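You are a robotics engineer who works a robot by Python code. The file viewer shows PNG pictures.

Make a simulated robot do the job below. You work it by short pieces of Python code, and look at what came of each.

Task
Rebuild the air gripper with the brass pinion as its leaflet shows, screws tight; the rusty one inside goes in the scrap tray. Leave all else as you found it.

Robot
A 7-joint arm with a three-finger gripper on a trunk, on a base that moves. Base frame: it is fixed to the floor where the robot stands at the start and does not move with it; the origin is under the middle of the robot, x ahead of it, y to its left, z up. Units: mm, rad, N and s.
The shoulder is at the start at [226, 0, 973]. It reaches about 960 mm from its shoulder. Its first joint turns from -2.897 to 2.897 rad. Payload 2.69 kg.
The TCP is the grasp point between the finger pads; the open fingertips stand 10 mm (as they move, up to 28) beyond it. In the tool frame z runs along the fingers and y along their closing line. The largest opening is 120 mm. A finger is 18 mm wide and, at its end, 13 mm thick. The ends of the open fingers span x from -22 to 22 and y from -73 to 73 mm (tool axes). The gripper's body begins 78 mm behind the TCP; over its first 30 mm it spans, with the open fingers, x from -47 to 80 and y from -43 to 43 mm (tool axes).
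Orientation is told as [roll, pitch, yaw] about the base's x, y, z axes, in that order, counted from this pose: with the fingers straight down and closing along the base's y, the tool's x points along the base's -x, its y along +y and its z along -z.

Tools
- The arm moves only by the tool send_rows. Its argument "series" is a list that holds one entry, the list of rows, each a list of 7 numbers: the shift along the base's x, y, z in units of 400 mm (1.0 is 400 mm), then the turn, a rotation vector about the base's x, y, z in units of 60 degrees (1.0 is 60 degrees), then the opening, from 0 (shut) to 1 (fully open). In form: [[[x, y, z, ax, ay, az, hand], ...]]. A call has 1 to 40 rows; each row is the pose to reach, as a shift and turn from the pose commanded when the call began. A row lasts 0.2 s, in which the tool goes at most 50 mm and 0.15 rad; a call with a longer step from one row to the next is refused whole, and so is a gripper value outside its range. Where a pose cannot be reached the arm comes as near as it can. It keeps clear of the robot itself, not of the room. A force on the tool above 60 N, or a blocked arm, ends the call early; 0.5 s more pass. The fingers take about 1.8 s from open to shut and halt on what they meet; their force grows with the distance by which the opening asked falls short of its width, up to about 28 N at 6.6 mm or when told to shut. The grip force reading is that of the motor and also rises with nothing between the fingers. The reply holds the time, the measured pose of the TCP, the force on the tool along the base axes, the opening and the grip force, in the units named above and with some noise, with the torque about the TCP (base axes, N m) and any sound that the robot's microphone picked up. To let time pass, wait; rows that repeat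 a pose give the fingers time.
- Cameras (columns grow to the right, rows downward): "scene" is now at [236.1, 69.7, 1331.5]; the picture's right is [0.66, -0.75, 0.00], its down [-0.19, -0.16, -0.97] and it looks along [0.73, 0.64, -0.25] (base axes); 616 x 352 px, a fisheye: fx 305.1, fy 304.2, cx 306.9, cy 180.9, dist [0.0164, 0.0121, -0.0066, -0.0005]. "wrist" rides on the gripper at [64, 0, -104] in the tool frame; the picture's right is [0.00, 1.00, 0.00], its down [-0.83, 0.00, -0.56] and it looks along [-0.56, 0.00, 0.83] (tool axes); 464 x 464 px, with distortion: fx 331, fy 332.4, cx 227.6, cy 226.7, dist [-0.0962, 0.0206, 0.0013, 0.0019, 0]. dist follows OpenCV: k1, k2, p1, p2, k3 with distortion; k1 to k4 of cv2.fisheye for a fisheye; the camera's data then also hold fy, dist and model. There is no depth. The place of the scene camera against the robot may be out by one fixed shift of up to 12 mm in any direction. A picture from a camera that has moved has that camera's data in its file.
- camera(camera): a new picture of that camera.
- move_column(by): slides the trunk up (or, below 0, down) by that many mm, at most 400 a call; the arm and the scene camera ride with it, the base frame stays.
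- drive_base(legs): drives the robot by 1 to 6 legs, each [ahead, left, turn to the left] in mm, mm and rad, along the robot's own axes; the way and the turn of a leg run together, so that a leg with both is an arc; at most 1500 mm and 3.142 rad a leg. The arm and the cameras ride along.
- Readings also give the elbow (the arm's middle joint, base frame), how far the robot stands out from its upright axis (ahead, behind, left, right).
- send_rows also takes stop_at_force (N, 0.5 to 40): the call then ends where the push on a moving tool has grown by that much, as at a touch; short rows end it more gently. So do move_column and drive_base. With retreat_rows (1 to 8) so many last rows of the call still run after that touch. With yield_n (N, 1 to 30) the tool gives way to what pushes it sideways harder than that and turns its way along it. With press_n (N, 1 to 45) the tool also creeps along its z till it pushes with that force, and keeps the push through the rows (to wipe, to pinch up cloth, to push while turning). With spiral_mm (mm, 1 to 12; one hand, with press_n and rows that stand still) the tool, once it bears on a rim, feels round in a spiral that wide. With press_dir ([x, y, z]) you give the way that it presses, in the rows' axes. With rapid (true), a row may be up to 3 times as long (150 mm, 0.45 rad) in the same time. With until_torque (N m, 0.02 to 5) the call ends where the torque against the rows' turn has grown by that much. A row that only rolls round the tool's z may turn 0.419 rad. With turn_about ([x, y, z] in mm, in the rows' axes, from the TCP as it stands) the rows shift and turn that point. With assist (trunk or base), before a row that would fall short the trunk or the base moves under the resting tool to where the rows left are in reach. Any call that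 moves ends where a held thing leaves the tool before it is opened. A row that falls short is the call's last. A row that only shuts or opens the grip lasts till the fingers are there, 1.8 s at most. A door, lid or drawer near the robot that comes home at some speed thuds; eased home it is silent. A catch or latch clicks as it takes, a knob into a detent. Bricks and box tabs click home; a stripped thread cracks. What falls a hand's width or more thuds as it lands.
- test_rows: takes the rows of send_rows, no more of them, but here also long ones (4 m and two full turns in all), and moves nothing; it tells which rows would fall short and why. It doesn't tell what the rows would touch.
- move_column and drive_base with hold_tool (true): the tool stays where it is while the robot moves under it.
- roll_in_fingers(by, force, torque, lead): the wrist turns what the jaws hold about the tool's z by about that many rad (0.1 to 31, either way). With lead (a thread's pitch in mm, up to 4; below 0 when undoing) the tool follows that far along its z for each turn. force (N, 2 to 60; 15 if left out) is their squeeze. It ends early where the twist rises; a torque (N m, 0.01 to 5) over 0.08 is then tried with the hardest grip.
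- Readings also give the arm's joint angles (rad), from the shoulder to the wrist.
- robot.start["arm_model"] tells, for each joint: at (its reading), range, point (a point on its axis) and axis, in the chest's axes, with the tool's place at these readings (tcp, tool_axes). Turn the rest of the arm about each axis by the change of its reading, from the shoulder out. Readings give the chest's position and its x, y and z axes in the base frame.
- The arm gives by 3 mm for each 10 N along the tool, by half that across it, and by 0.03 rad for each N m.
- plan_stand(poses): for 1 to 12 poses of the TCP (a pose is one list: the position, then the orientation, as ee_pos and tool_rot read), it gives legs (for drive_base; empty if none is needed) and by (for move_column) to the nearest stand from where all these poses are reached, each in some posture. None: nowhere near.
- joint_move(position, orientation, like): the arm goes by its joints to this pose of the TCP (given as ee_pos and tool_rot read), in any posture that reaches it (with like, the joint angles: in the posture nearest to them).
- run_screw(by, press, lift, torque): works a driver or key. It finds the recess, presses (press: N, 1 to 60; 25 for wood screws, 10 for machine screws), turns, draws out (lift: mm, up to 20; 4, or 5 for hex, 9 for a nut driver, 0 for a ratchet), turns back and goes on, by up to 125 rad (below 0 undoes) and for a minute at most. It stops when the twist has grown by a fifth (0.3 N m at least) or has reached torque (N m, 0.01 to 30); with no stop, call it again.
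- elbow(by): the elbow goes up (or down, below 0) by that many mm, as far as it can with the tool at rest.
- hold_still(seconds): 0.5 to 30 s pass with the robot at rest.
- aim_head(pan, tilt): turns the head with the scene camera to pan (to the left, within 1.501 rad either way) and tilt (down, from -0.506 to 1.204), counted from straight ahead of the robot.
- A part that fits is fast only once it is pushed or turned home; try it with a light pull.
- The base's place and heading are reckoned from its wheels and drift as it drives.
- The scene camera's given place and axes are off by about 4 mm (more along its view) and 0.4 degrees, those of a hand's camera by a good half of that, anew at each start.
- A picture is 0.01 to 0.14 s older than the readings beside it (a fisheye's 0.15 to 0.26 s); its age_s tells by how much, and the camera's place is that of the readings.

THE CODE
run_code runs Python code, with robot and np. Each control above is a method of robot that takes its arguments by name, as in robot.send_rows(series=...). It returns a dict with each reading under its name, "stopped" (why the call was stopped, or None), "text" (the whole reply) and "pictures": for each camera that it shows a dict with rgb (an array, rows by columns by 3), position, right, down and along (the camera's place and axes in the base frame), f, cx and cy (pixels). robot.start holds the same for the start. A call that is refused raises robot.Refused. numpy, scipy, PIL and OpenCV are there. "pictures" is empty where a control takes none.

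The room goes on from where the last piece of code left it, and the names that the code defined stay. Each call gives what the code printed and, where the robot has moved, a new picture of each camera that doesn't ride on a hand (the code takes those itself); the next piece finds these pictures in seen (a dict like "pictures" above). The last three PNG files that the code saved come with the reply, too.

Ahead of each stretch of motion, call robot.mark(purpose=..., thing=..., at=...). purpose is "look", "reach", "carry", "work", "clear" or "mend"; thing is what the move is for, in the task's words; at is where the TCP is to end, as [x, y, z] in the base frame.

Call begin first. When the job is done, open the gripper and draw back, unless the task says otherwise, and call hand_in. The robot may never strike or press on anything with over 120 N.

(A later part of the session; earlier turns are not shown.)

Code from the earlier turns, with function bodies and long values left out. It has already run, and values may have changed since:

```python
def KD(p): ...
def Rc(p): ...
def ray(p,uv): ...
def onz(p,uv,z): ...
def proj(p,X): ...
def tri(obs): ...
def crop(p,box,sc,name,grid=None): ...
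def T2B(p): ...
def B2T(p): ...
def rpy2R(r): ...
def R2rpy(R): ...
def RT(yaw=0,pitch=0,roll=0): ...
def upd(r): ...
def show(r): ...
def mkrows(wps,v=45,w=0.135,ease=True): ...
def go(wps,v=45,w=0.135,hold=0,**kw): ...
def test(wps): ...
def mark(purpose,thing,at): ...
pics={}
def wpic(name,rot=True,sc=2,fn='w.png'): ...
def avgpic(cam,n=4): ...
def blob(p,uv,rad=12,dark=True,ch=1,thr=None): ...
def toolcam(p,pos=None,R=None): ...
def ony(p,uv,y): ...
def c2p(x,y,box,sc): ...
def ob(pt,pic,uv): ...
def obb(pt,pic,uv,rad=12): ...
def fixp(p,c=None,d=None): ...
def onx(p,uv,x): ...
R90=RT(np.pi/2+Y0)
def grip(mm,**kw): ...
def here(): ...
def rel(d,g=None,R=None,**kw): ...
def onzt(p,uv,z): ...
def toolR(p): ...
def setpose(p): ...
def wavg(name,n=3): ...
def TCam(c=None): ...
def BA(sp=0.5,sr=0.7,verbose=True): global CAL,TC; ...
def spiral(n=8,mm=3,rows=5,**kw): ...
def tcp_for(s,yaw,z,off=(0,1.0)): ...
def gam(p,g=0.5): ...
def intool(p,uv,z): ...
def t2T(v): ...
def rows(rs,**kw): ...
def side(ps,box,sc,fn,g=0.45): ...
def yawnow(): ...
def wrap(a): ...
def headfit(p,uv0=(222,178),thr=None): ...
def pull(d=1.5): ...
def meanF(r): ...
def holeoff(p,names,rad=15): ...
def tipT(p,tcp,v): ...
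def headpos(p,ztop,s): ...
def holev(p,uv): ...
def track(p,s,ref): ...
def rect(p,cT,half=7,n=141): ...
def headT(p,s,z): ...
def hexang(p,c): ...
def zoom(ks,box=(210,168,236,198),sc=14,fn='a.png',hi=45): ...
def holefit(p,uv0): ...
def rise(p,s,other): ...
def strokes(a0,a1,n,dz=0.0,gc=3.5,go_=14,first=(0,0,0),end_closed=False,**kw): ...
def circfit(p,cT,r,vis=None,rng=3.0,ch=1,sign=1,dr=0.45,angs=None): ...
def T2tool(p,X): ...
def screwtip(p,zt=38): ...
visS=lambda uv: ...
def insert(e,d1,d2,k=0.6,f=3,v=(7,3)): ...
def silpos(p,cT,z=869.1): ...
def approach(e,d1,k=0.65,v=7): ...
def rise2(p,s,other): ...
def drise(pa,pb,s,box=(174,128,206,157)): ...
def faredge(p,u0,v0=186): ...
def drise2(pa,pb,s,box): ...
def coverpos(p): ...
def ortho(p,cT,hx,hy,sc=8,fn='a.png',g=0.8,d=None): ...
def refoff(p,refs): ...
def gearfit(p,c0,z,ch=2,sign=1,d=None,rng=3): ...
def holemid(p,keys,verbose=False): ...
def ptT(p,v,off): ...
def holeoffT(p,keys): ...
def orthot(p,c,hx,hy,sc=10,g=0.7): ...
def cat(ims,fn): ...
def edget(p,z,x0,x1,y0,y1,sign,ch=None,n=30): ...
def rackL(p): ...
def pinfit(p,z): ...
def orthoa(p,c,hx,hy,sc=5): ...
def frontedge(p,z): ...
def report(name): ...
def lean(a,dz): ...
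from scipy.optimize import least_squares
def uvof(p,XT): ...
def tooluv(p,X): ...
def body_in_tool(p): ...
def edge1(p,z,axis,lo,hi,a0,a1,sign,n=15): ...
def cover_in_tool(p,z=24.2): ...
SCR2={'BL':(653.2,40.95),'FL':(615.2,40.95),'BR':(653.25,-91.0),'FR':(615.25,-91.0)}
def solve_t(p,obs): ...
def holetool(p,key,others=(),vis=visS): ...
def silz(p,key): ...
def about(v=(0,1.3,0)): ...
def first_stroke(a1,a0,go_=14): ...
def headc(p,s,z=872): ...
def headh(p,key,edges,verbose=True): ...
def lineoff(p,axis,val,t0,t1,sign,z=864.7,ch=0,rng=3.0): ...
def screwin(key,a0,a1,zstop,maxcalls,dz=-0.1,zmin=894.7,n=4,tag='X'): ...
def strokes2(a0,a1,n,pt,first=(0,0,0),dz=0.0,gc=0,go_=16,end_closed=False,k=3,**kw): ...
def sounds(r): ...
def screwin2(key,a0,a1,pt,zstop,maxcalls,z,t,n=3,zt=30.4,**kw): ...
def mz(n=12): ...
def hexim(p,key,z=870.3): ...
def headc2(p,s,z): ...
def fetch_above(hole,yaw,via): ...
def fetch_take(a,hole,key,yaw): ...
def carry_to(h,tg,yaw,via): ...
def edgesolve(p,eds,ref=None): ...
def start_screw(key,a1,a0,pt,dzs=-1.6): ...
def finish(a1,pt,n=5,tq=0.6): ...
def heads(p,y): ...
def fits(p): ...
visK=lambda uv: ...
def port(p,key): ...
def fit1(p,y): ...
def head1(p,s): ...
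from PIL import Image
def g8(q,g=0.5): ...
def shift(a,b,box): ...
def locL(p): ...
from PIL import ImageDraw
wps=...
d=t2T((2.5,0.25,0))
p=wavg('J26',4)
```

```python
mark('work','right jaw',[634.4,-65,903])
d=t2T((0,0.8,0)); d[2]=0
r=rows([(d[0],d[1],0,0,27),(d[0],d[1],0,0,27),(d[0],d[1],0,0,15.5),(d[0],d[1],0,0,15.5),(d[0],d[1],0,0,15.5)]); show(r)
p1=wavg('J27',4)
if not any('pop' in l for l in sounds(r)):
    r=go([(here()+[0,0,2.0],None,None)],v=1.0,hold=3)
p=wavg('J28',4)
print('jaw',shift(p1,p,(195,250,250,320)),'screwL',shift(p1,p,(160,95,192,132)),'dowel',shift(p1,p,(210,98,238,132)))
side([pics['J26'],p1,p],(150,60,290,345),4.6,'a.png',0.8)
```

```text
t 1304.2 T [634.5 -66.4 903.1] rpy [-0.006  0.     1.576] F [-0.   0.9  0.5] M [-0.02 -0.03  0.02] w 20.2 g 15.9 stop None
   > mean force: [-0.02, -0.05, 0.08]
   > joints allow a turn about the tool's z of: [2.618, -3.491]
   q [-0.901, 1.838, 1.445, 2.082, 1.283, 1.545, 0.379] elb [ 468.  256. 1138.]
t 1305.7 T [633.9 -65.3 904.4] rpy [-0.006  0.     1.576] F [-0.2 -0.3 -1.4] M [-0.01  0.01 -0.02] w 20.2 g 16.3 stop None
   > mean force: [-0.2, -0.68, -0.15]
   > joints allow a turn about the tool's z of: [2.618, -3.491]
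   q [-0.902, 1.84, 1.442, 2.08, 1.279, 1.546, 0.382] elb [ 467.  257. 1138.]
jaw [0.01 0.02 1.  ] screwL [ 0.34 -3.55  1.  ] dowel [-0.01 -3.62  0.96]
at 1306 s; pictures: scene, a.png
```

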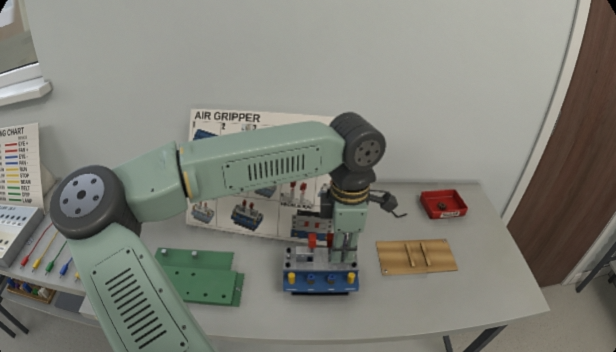

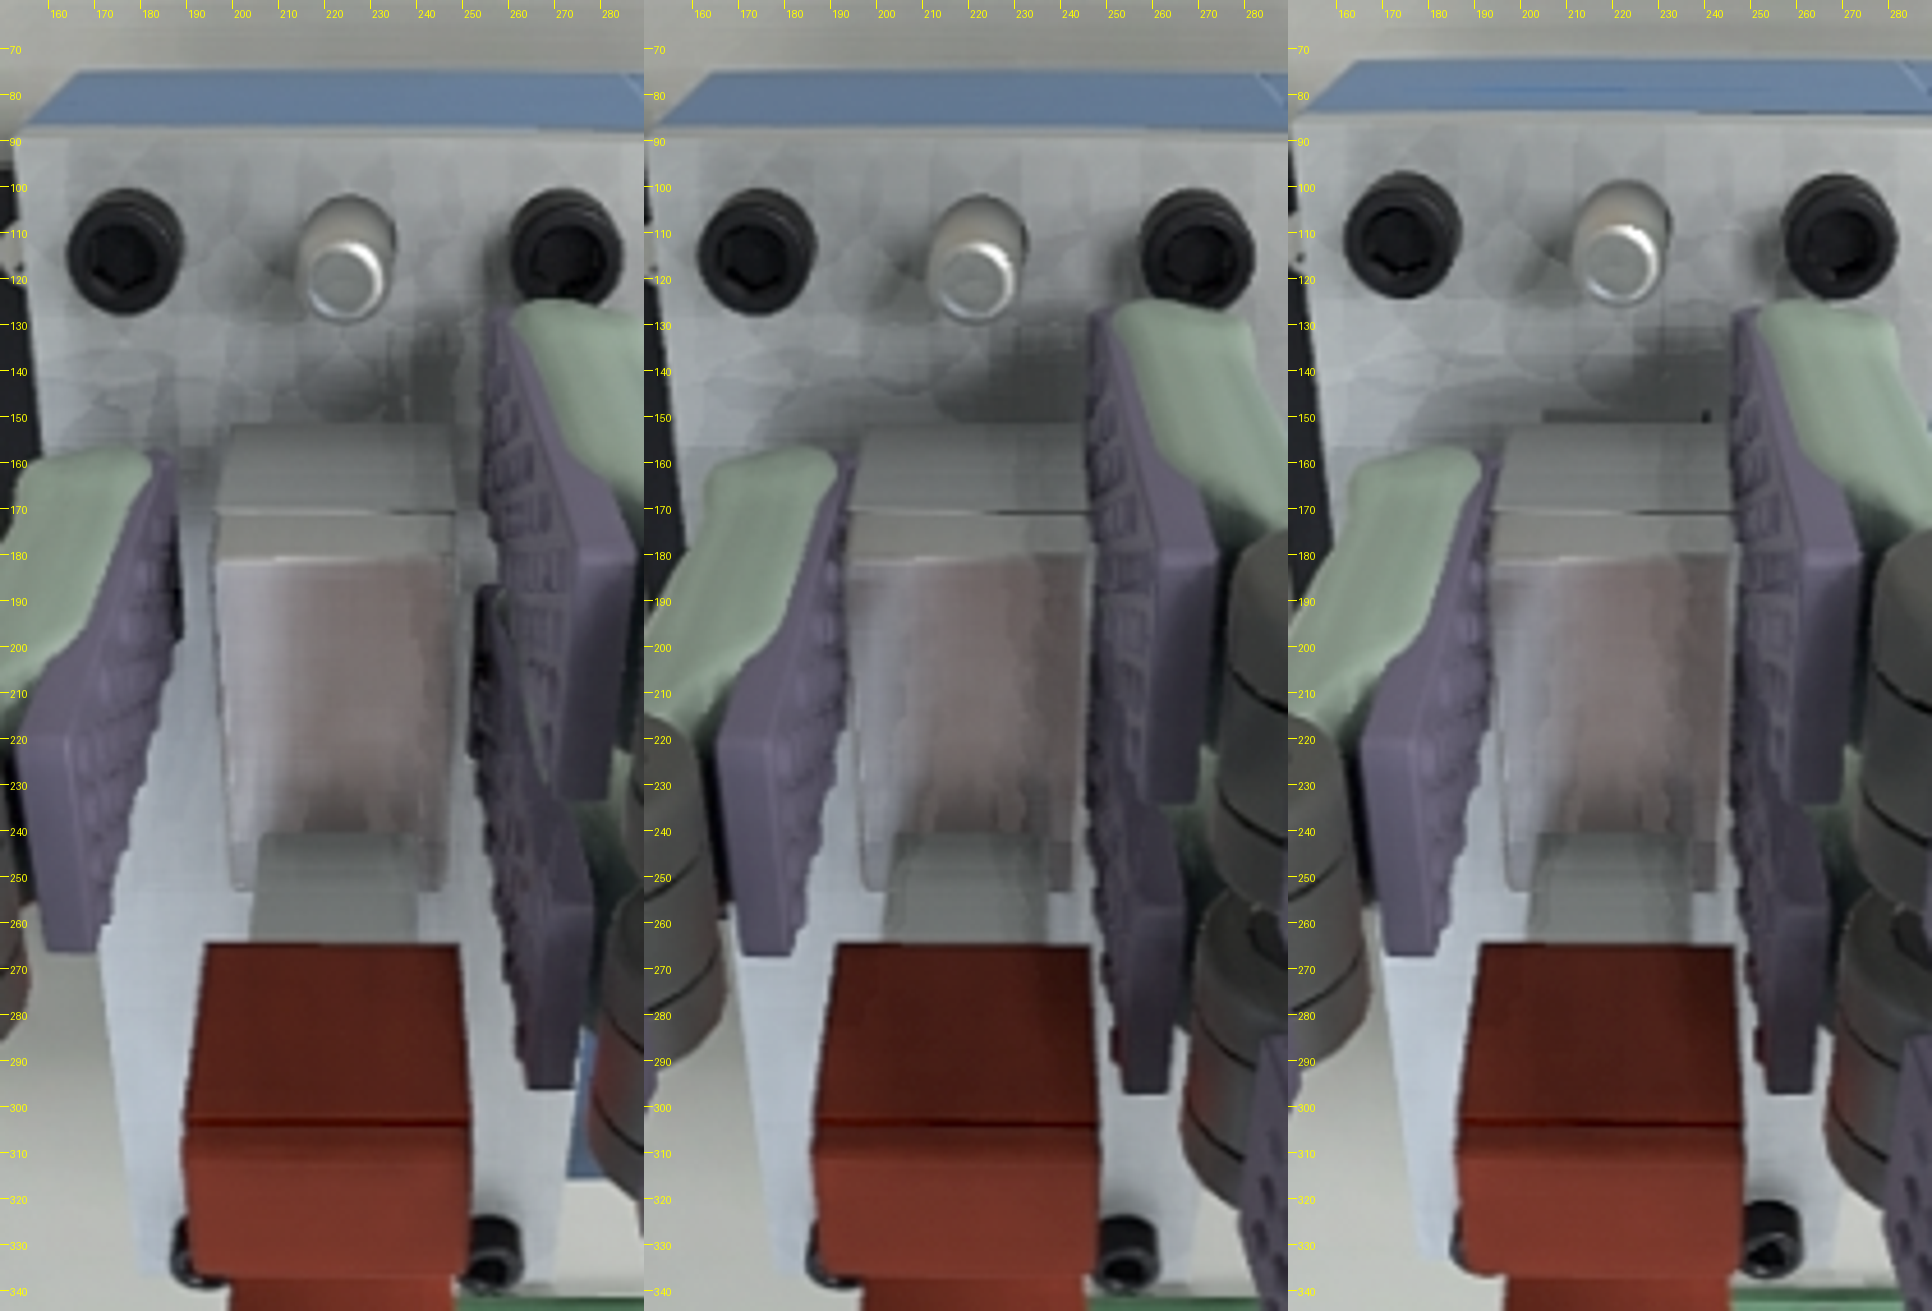

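```python
r=grip(0)
r=go([(here()+[0,0,-12.0],None,None)],v=1.8,hold=2,stop_at_force=30)
p=wavg('J29',4)
print('jaw',shift(p1,p,(195,250,250,320)),'screwL',shift(p1,p,(160,95,192,132)),'dowel',shift(p1,p,(210,98,238,132)),'far',shift(p1,p,(250,320,266,342)))
side([p1,pics['J28'],p],(150,60,290,345),4.6,'a.png',0.8)
```

```text
t 1306.5 T [633.9 -65.3 904.6] rpy [-0.006  0.     1.576] F [-0.5  0.7  0.1] M [-0.01  0.03  0.  ] w 20.2 g 27.3 stop None
   > mean force: [-0.11, -0.21, -0.57]
   > joints allow a turn about the tool's z of: [2.618, -3.491]
   q [-0.902, 1.84, 1.442, 2.08, 1.279, 1.548, 0.382] elb [ 467.  257. 1138.]
t 1308.9 T [634.1 -64.8 901.7] rpy [-0.006  0.002  1.576] F [ 0.8 -0.9 20. ] M [0.02 0.02 0.  ] w 20.2 g 27.9 stop None
   > mean force: [-0.08, -0.35, 20.62]
   > joints allow a turn about the tool's z of: [2.618, -3.491]
   q [-0.901, 1.834, 1.45, 2.08, 1.286, 1.543, 0.382] elb [ 469.  257. 1133.]
jaw [ 0.2  -0.66  0.98] screwL [-0.55 -0.85  1.  ] dowel [-0.24 -0.93  0.99] far [0.05 0.42 0.98]
at 1309 s; pictures: scene, a.png
```

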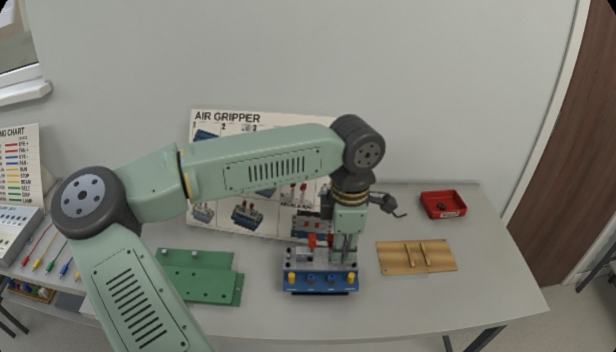

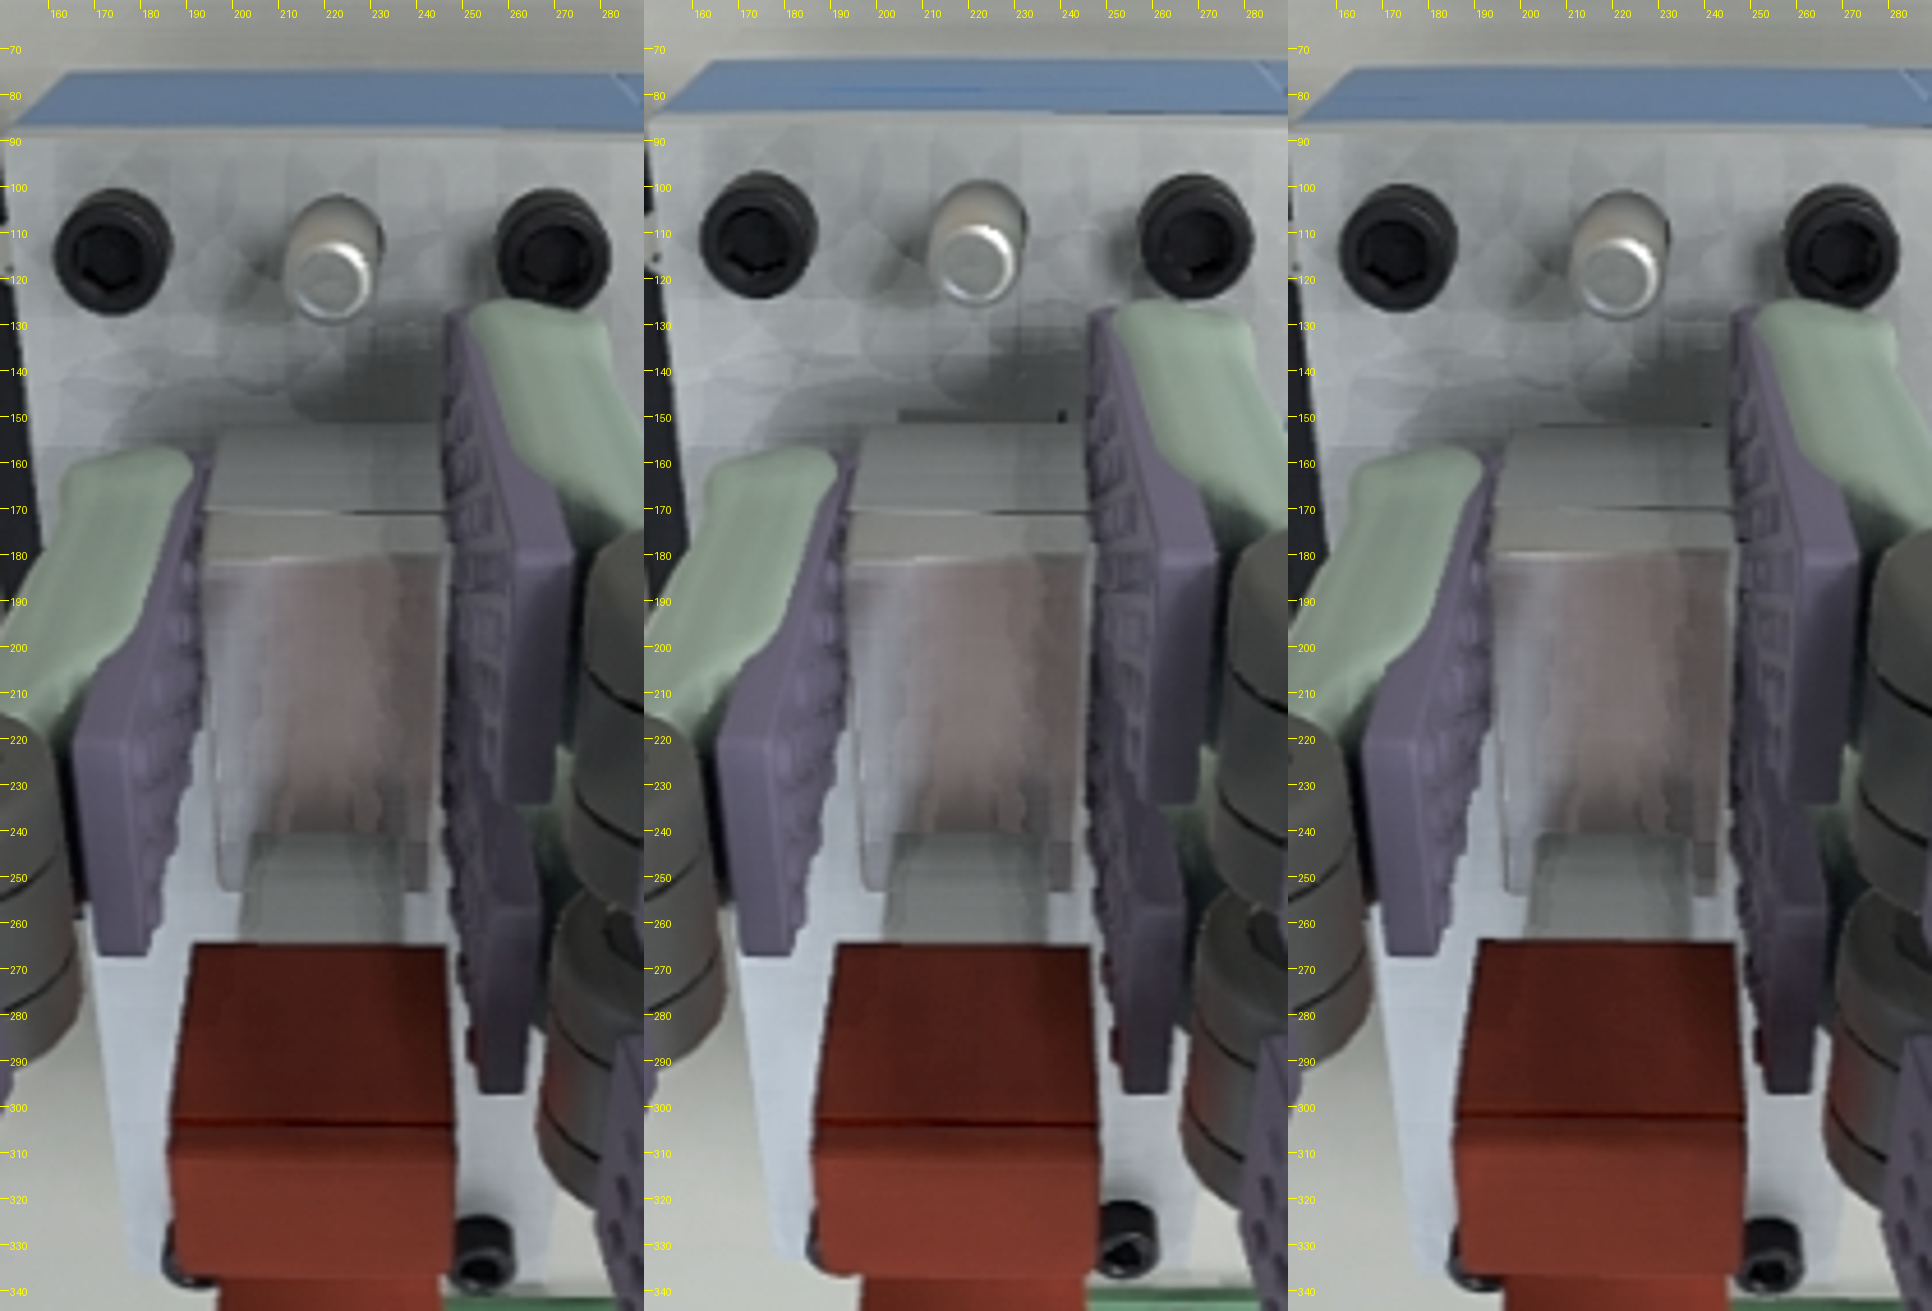

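```python
mark('clear','right jaw',[545,-62,1025])
r=rows([(0,0,3.0,0,0),(0,0,6.0,0,0),(0,0,8.6,0,0),(0,0,8.6,0,0),(0,0,8.6,0,35)]); show(r)
p0=wavg('J30',3)
print('vs J26 jaw',shift(pics['J26'],p0,(195,250,250,320)),'block',shift(pics['J26'],p0,(200,150,245,190)),'screwL',shift(pics['J26'],p0,(160,95,192,132)))
h=here()
wps=[(h+[0,0,30],None,35),(h+[0,0,68],None,35),(np.array([600,-62,1005.]),None,80),(np.array([555,-62,1025.]),None,120)]
r=go(wps,v=[15,30,25,20],hold=2)
p=wavg('END2',5)
Image.fromarray(g8(p,0.7)).resize((1160,1160),Image.LANCZOS).save('a.png')
s=avgpic('scene',8)
Image.fromarray(np.asarray(s['rgb']).astype(np.uint8)[150:325,110:490]).resize((1900,875),Image.LANCZOS).save('b.png')
```

```text
t 1310.4 T [634.3 -66.7 901. ] rpy [-0.002 -0.002  1.574] F [-0.2  0.3 -0.1] M [ 0.   -0.02  0.  ] w 35.3 g 0.0 stop None
   > mean force: [0.28, 0.0, 0.6]
   > joints allow a turn about the tool's z of: [2.618, -3.491]
   q [-0.901, 1.836, 1.449, 2.08, 1.283, 1.545, 0.38] elb [ 469.  257. 1133.]
vs J26 jaw [-3.13  4.18  0.99] block [-2.4   3.49  0.91] screwL [-3.76 -0.03  0.99]
t 1313.1 T [ 554.6  -59.2 1025.2] rpy [-0.002  0.004  1.574] F [0.5 0.  0.2] M [ 0.01 -0.03 -0.05] w 119.9 g 0.1 stop None
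   > mean force: [-0.55, -0.16, 0.1]
   > joints allow a turn about the tool's z of: [2.793, -3.316]
   q [-1.033, 1.97, 1.096, 2.161, 0.972, 1.7, 0.307] elb [ 417.  271. 1194.]
at 1313 s; pictures: scene, a.png, b.png
```

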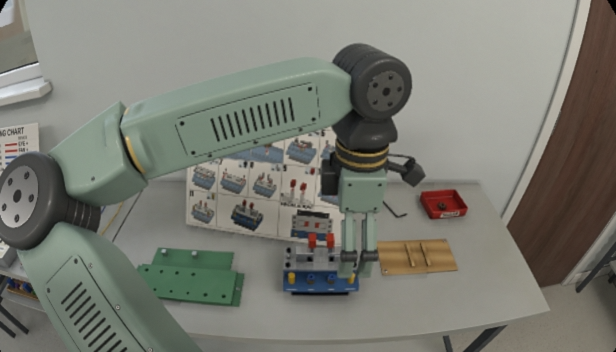

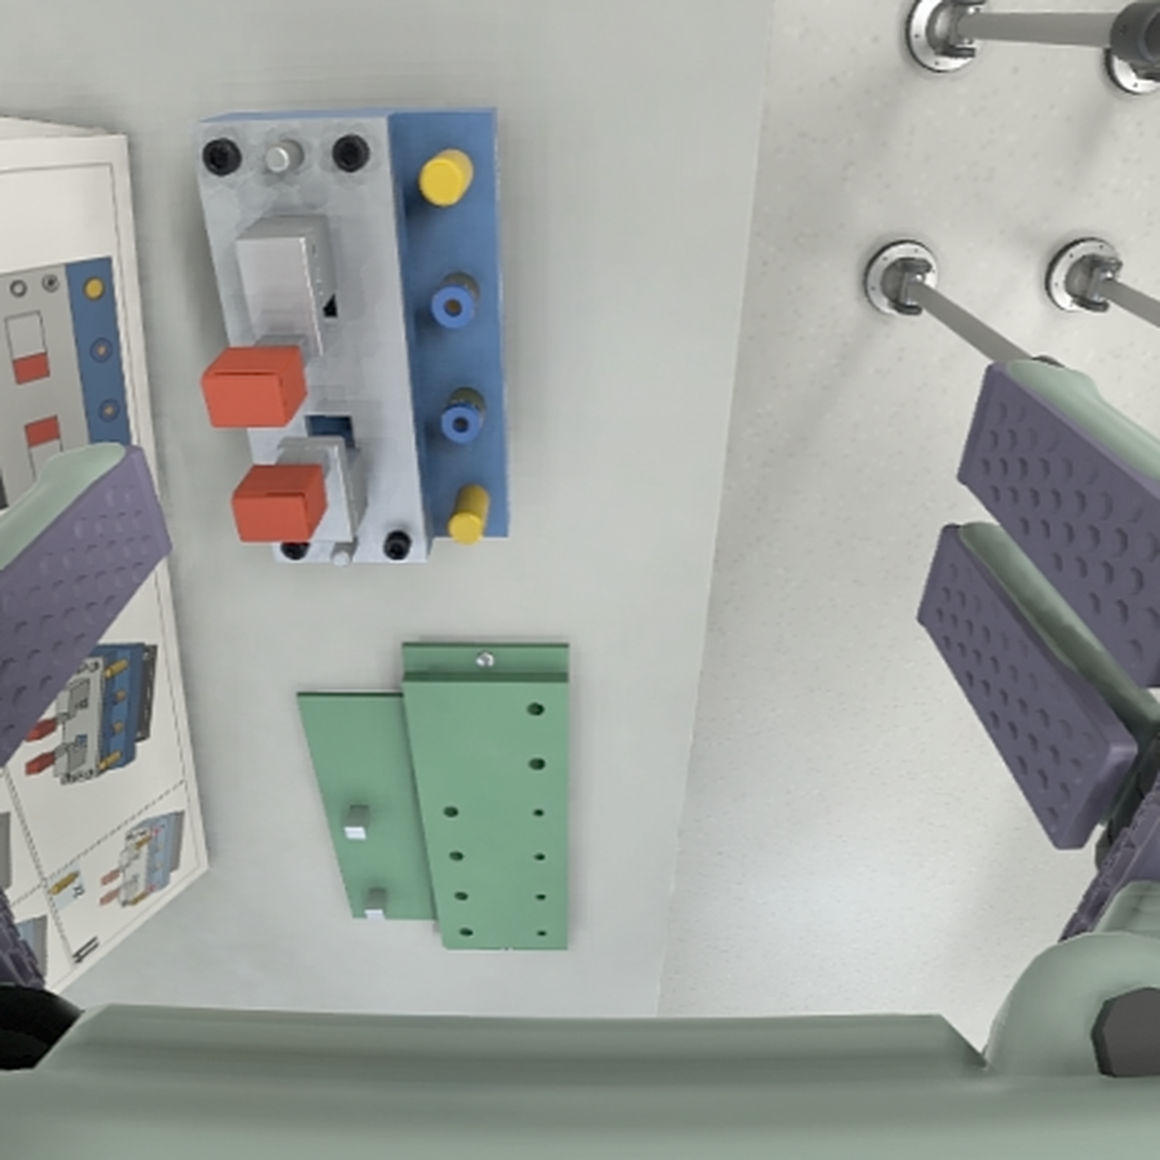

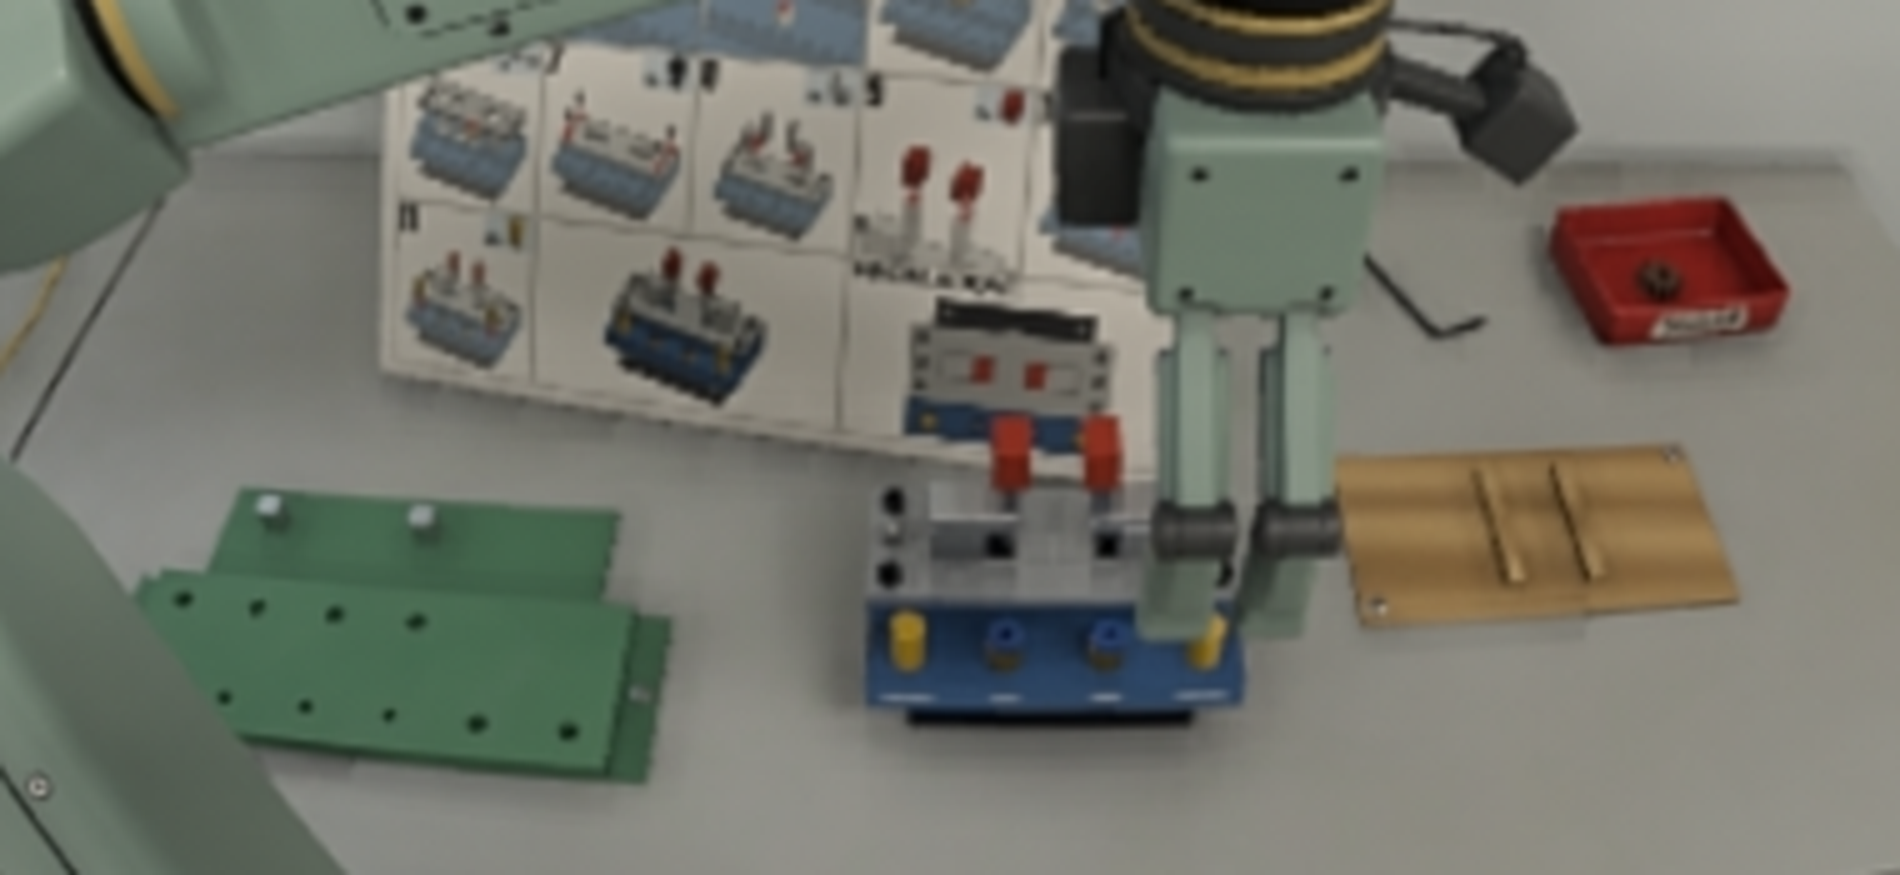

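```python
a=ortho(pics['END2'],(634,-25,930),25,40,sc=12,fn=None,g=0.7)
b=ortho(pics['END2'],(620,-25,870.2),45,80,sc=7,fn=None,g=0.6)
o=Image.new('RGB',(a.width+b.width,max(a.height,b.height))); o.paste(a,(0,0)); o.paste(b,(a.width,0)); o.save('a.png')
```

```text
at 1313 s; pictures: none, as the robot has not moved
```

View a.png

```text
The path a.png is not an absolute path, it should start with `/`. Maybe you meant /a.png?
```

```python
o.save('final_top.png'); print(o.size)
```

```text
(2080, 630)
at 1313 s; pictures: none, as the robot has not moved
```

```python
o.resize((1664,504),Image.LANCZOS).save('a.png')
```

```text
at 1313 s; pictures: a.png
```

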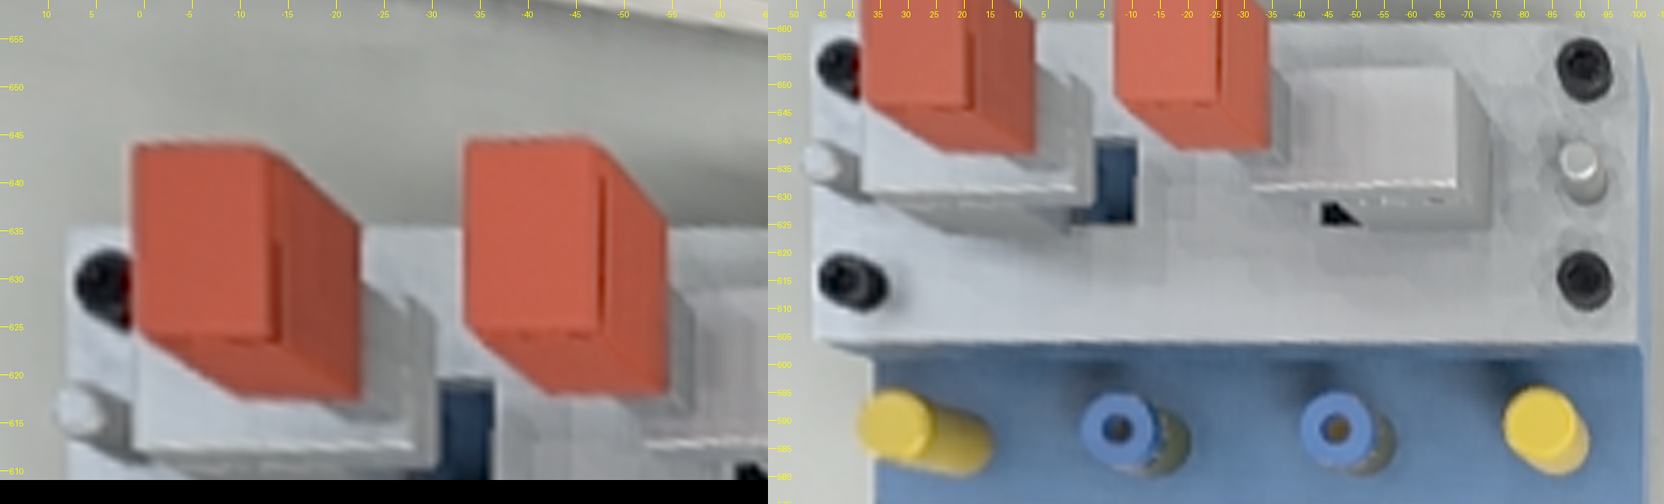

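```python
ims=[]
for k in ('J25','J26','J30'):
    ims.append(crop(gam(pics[k],0.8),(170,220,280,380),5.5,'t.png',10))
o=Image.new('RGB',(sum(i.width for i in ims),ims[0].height)); x=0
for i in ims: o.paste(i,(x,0)); x+=i.width
o.save('a.png')
crop(gam(pics['END2'],0.7),(70,35,215,235),7,'b.png',10)
crop(gam(pics['END'],0.7),(40,80,250,270),7,'c.png',10)
```

```text
at 1313 s; pictures: a.png, b.png, c.png
```

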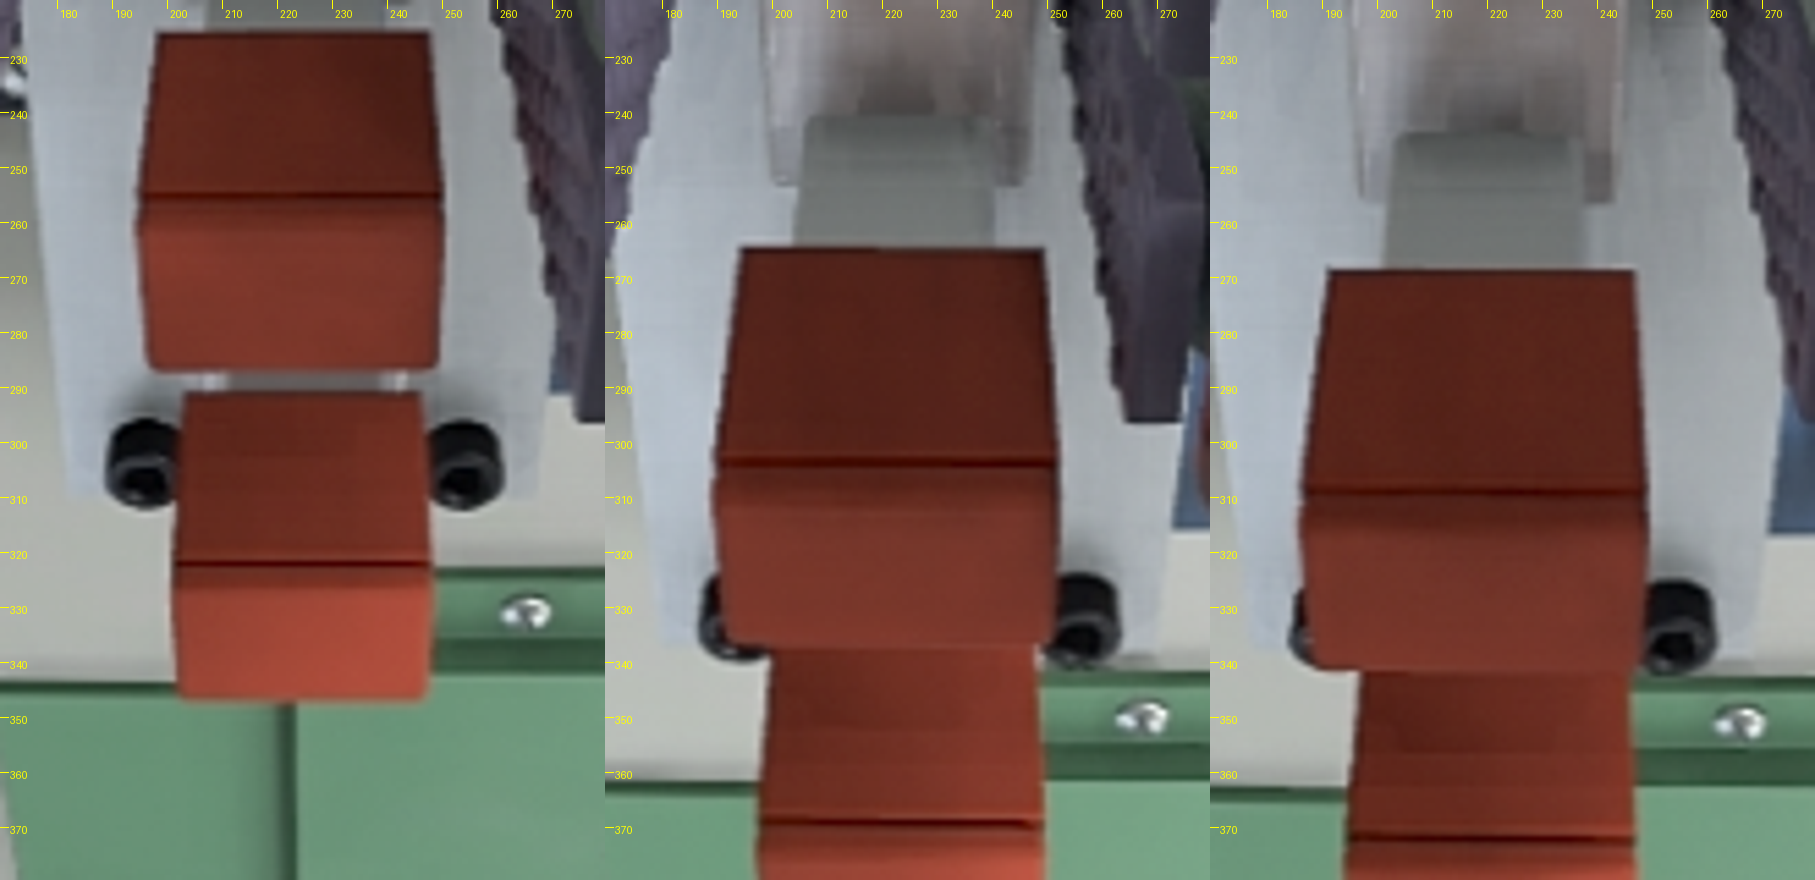

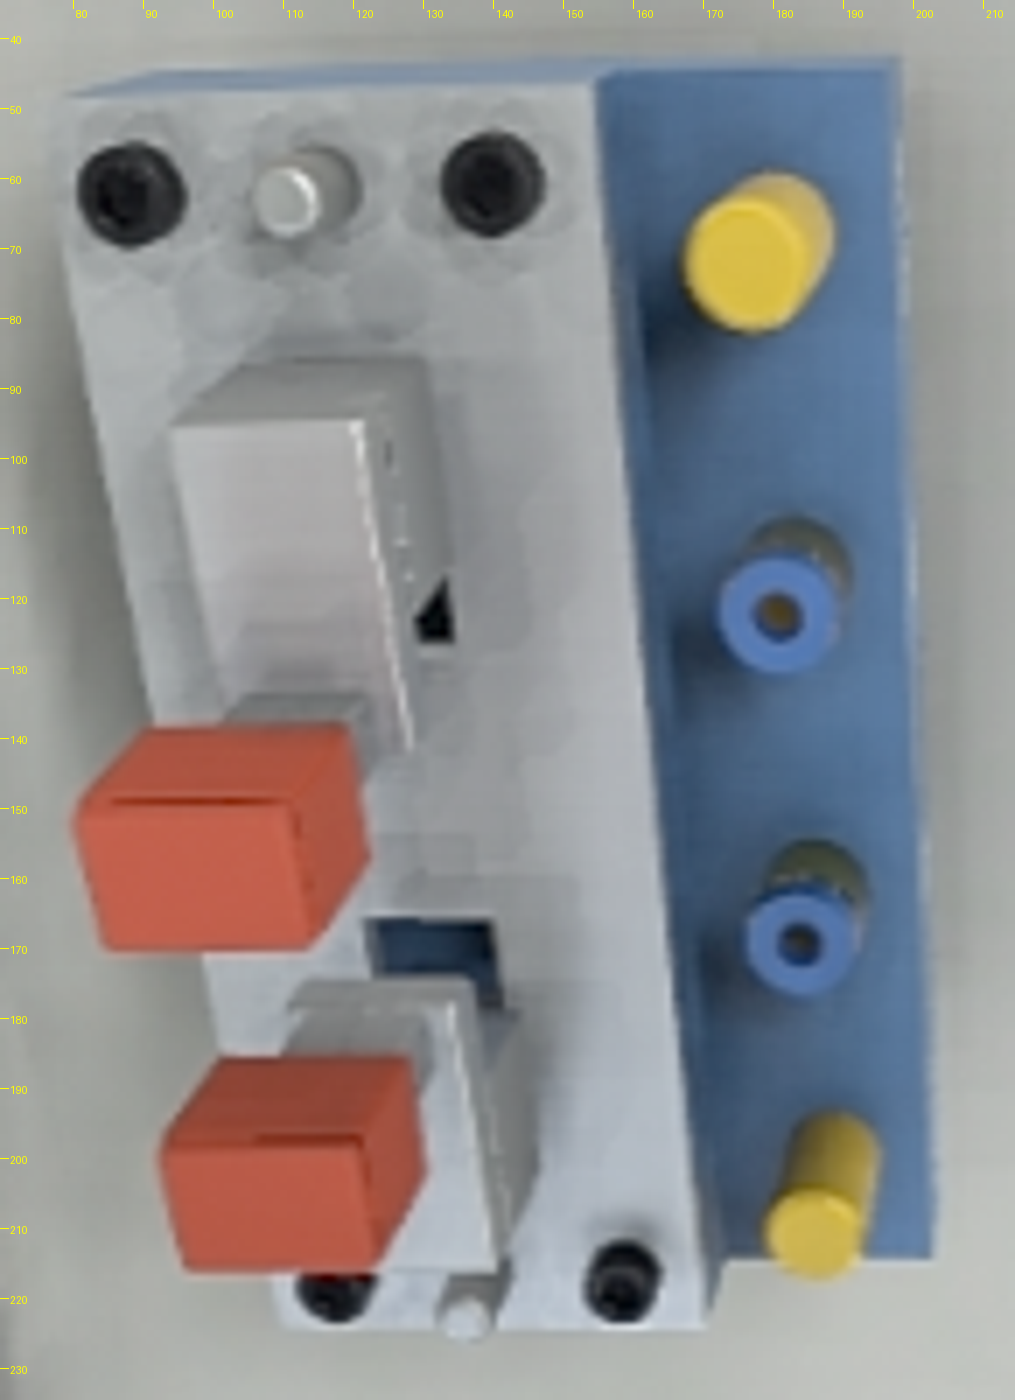

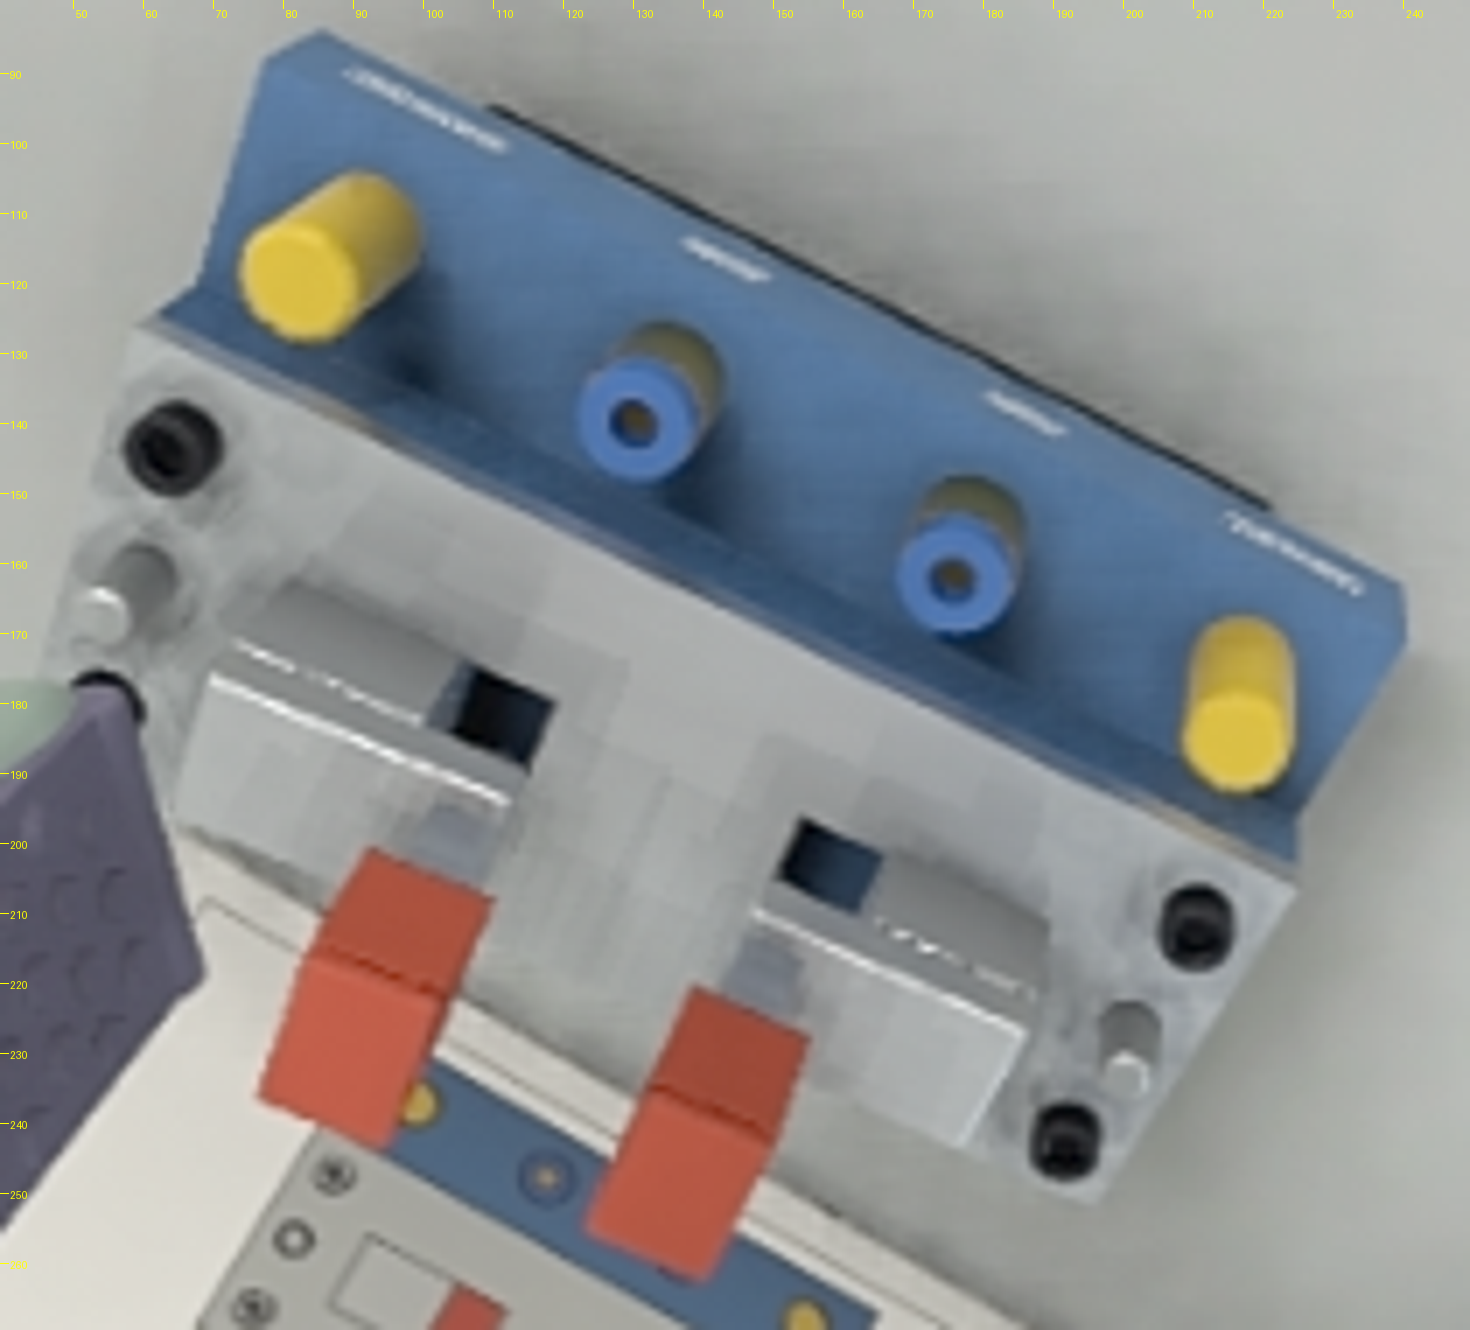

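```python
def pnp(p,feats):
    obs=[]
    for kind,c in feats:
        uv=uvof(p,c)
        if kind=='fit': f,sc=circfit(p,c,2.9,ch=2,rng=3.2)
        elif kind=='scr':
            cam=B2T(fixp(p)['position']); a0=np.arctan2(c[1]-cam[1],c[0]-cam[0])
            f,sc=circfit(p,c,4.95,ch=1,rng=3.2,angs=a0+np.linspace(-1.35,1.35,30))
        else: f,sc=circfit(p,c,6.7,ch=0,sign=-1,rng=3.2,angs=np.arctan2(c[1]-B2T(fixp(p)['position'])[1],c[0]-B2T(fixp(p)['position'])[0])+np.linspace(-1.35,1.35,30))
        obs.append((np.array(c,float),uvof(p,f)))
    def res(d):
        q=fixp(p,None,d); return np.r_[np.concatenate([proj(q,T2B(X[None]))[0]-uv for X,uv in obs])/0.3,d[:3]/3,d[3:]/6]
    s_=least_squares(res,np.zeros(6)); return s_.x,np.abs(s_.fun[:-6]).max()*0.3
F={k:('scr',(v[0],v[1],870.2)) for k,v in SCR2.items()}
F['f1']=('fit',(589.25,-5.2,863.3)); F['f2']=('fit',(589.25,-45.3,863.3))
sets={'U1':['FL','BL','f1'],'U2':['FL','BL','f1','f2'],'W1':['FL','f1','f2','FR'],'END':['FL','BL','FR','f1','f2'],'J25':['FR','BR','FL','BL'],'END2':['FL','FR','BR','f1','f2']}
ims=[]
for k,fs in sets.items():
    d,e=pnp(pics[k],[F[f] for f in fs]); 
    im=ortho(pics[k],(634,-25,930),15,35,sc=9,fn=None,g=0.7,d=d); ImageDraw.Draw(im).text((40,30),k,fill=(0,255,0)); ims.append(im)
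    print(k,d.round(1),round(e,2))
o=Image.new('RGB',(630*2,270*3))
for j,i in enumerate(ims): o.paste(i,(630*(j//3),270*(j%3)))
o.save('a.png')
```

```text
U1 [-0.1  0.3  1.   1.9  0.1 -4.4] 0.16
U2 [ 0.5 -0.3  1.4  1.4 -0.7  4.3] 0.35
W1 [ 0.7 -0.1  0.8  2.6 -1.2 -1.8] 0.42
END [-0.8 -1.6  0.2  6.1 -4.1 -0.3] 0.52
J25 [ 0.4  0.6  0.1 -4.9  0.3  1.1] 0.49
END2 [ 0.2 -1.2  0.5  2.2 -1.7  3. ] 0.38
at 1313 s; pictures: a.png
```

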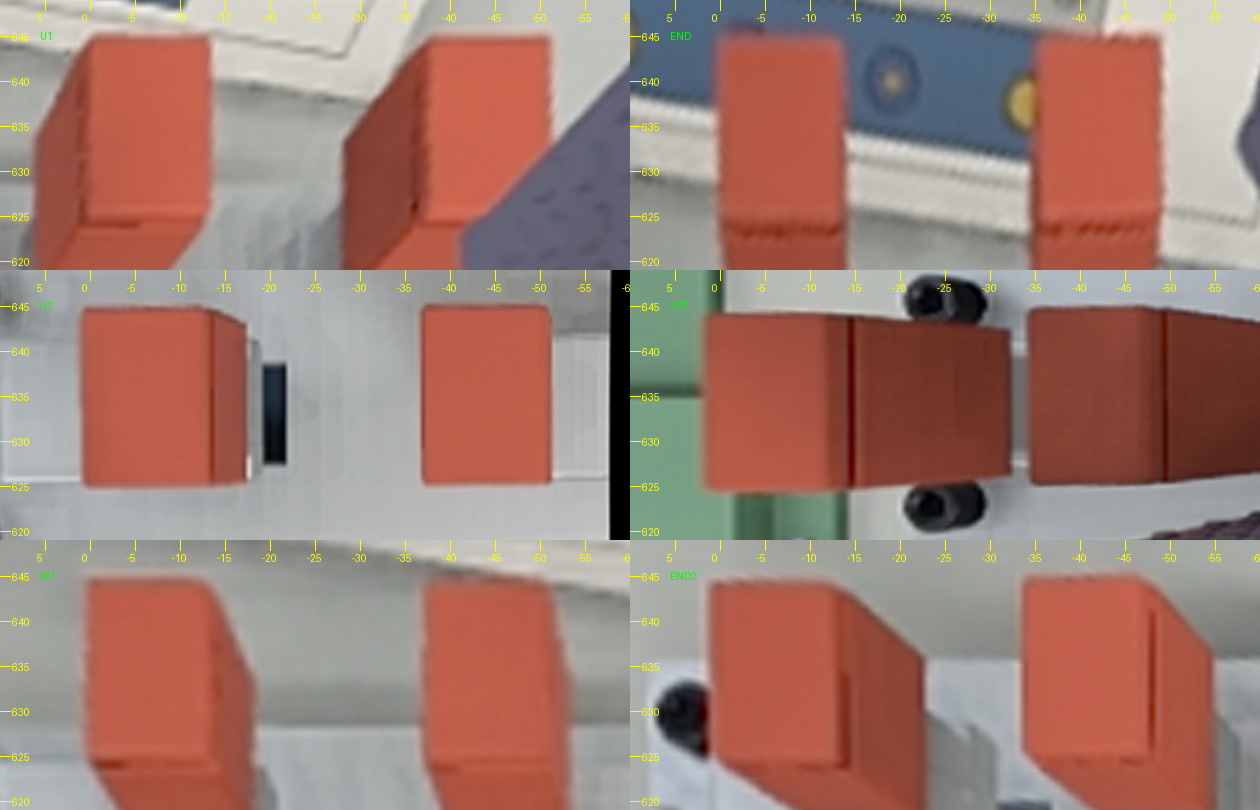

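Request:
hand_in()

```text
Handed in.
```

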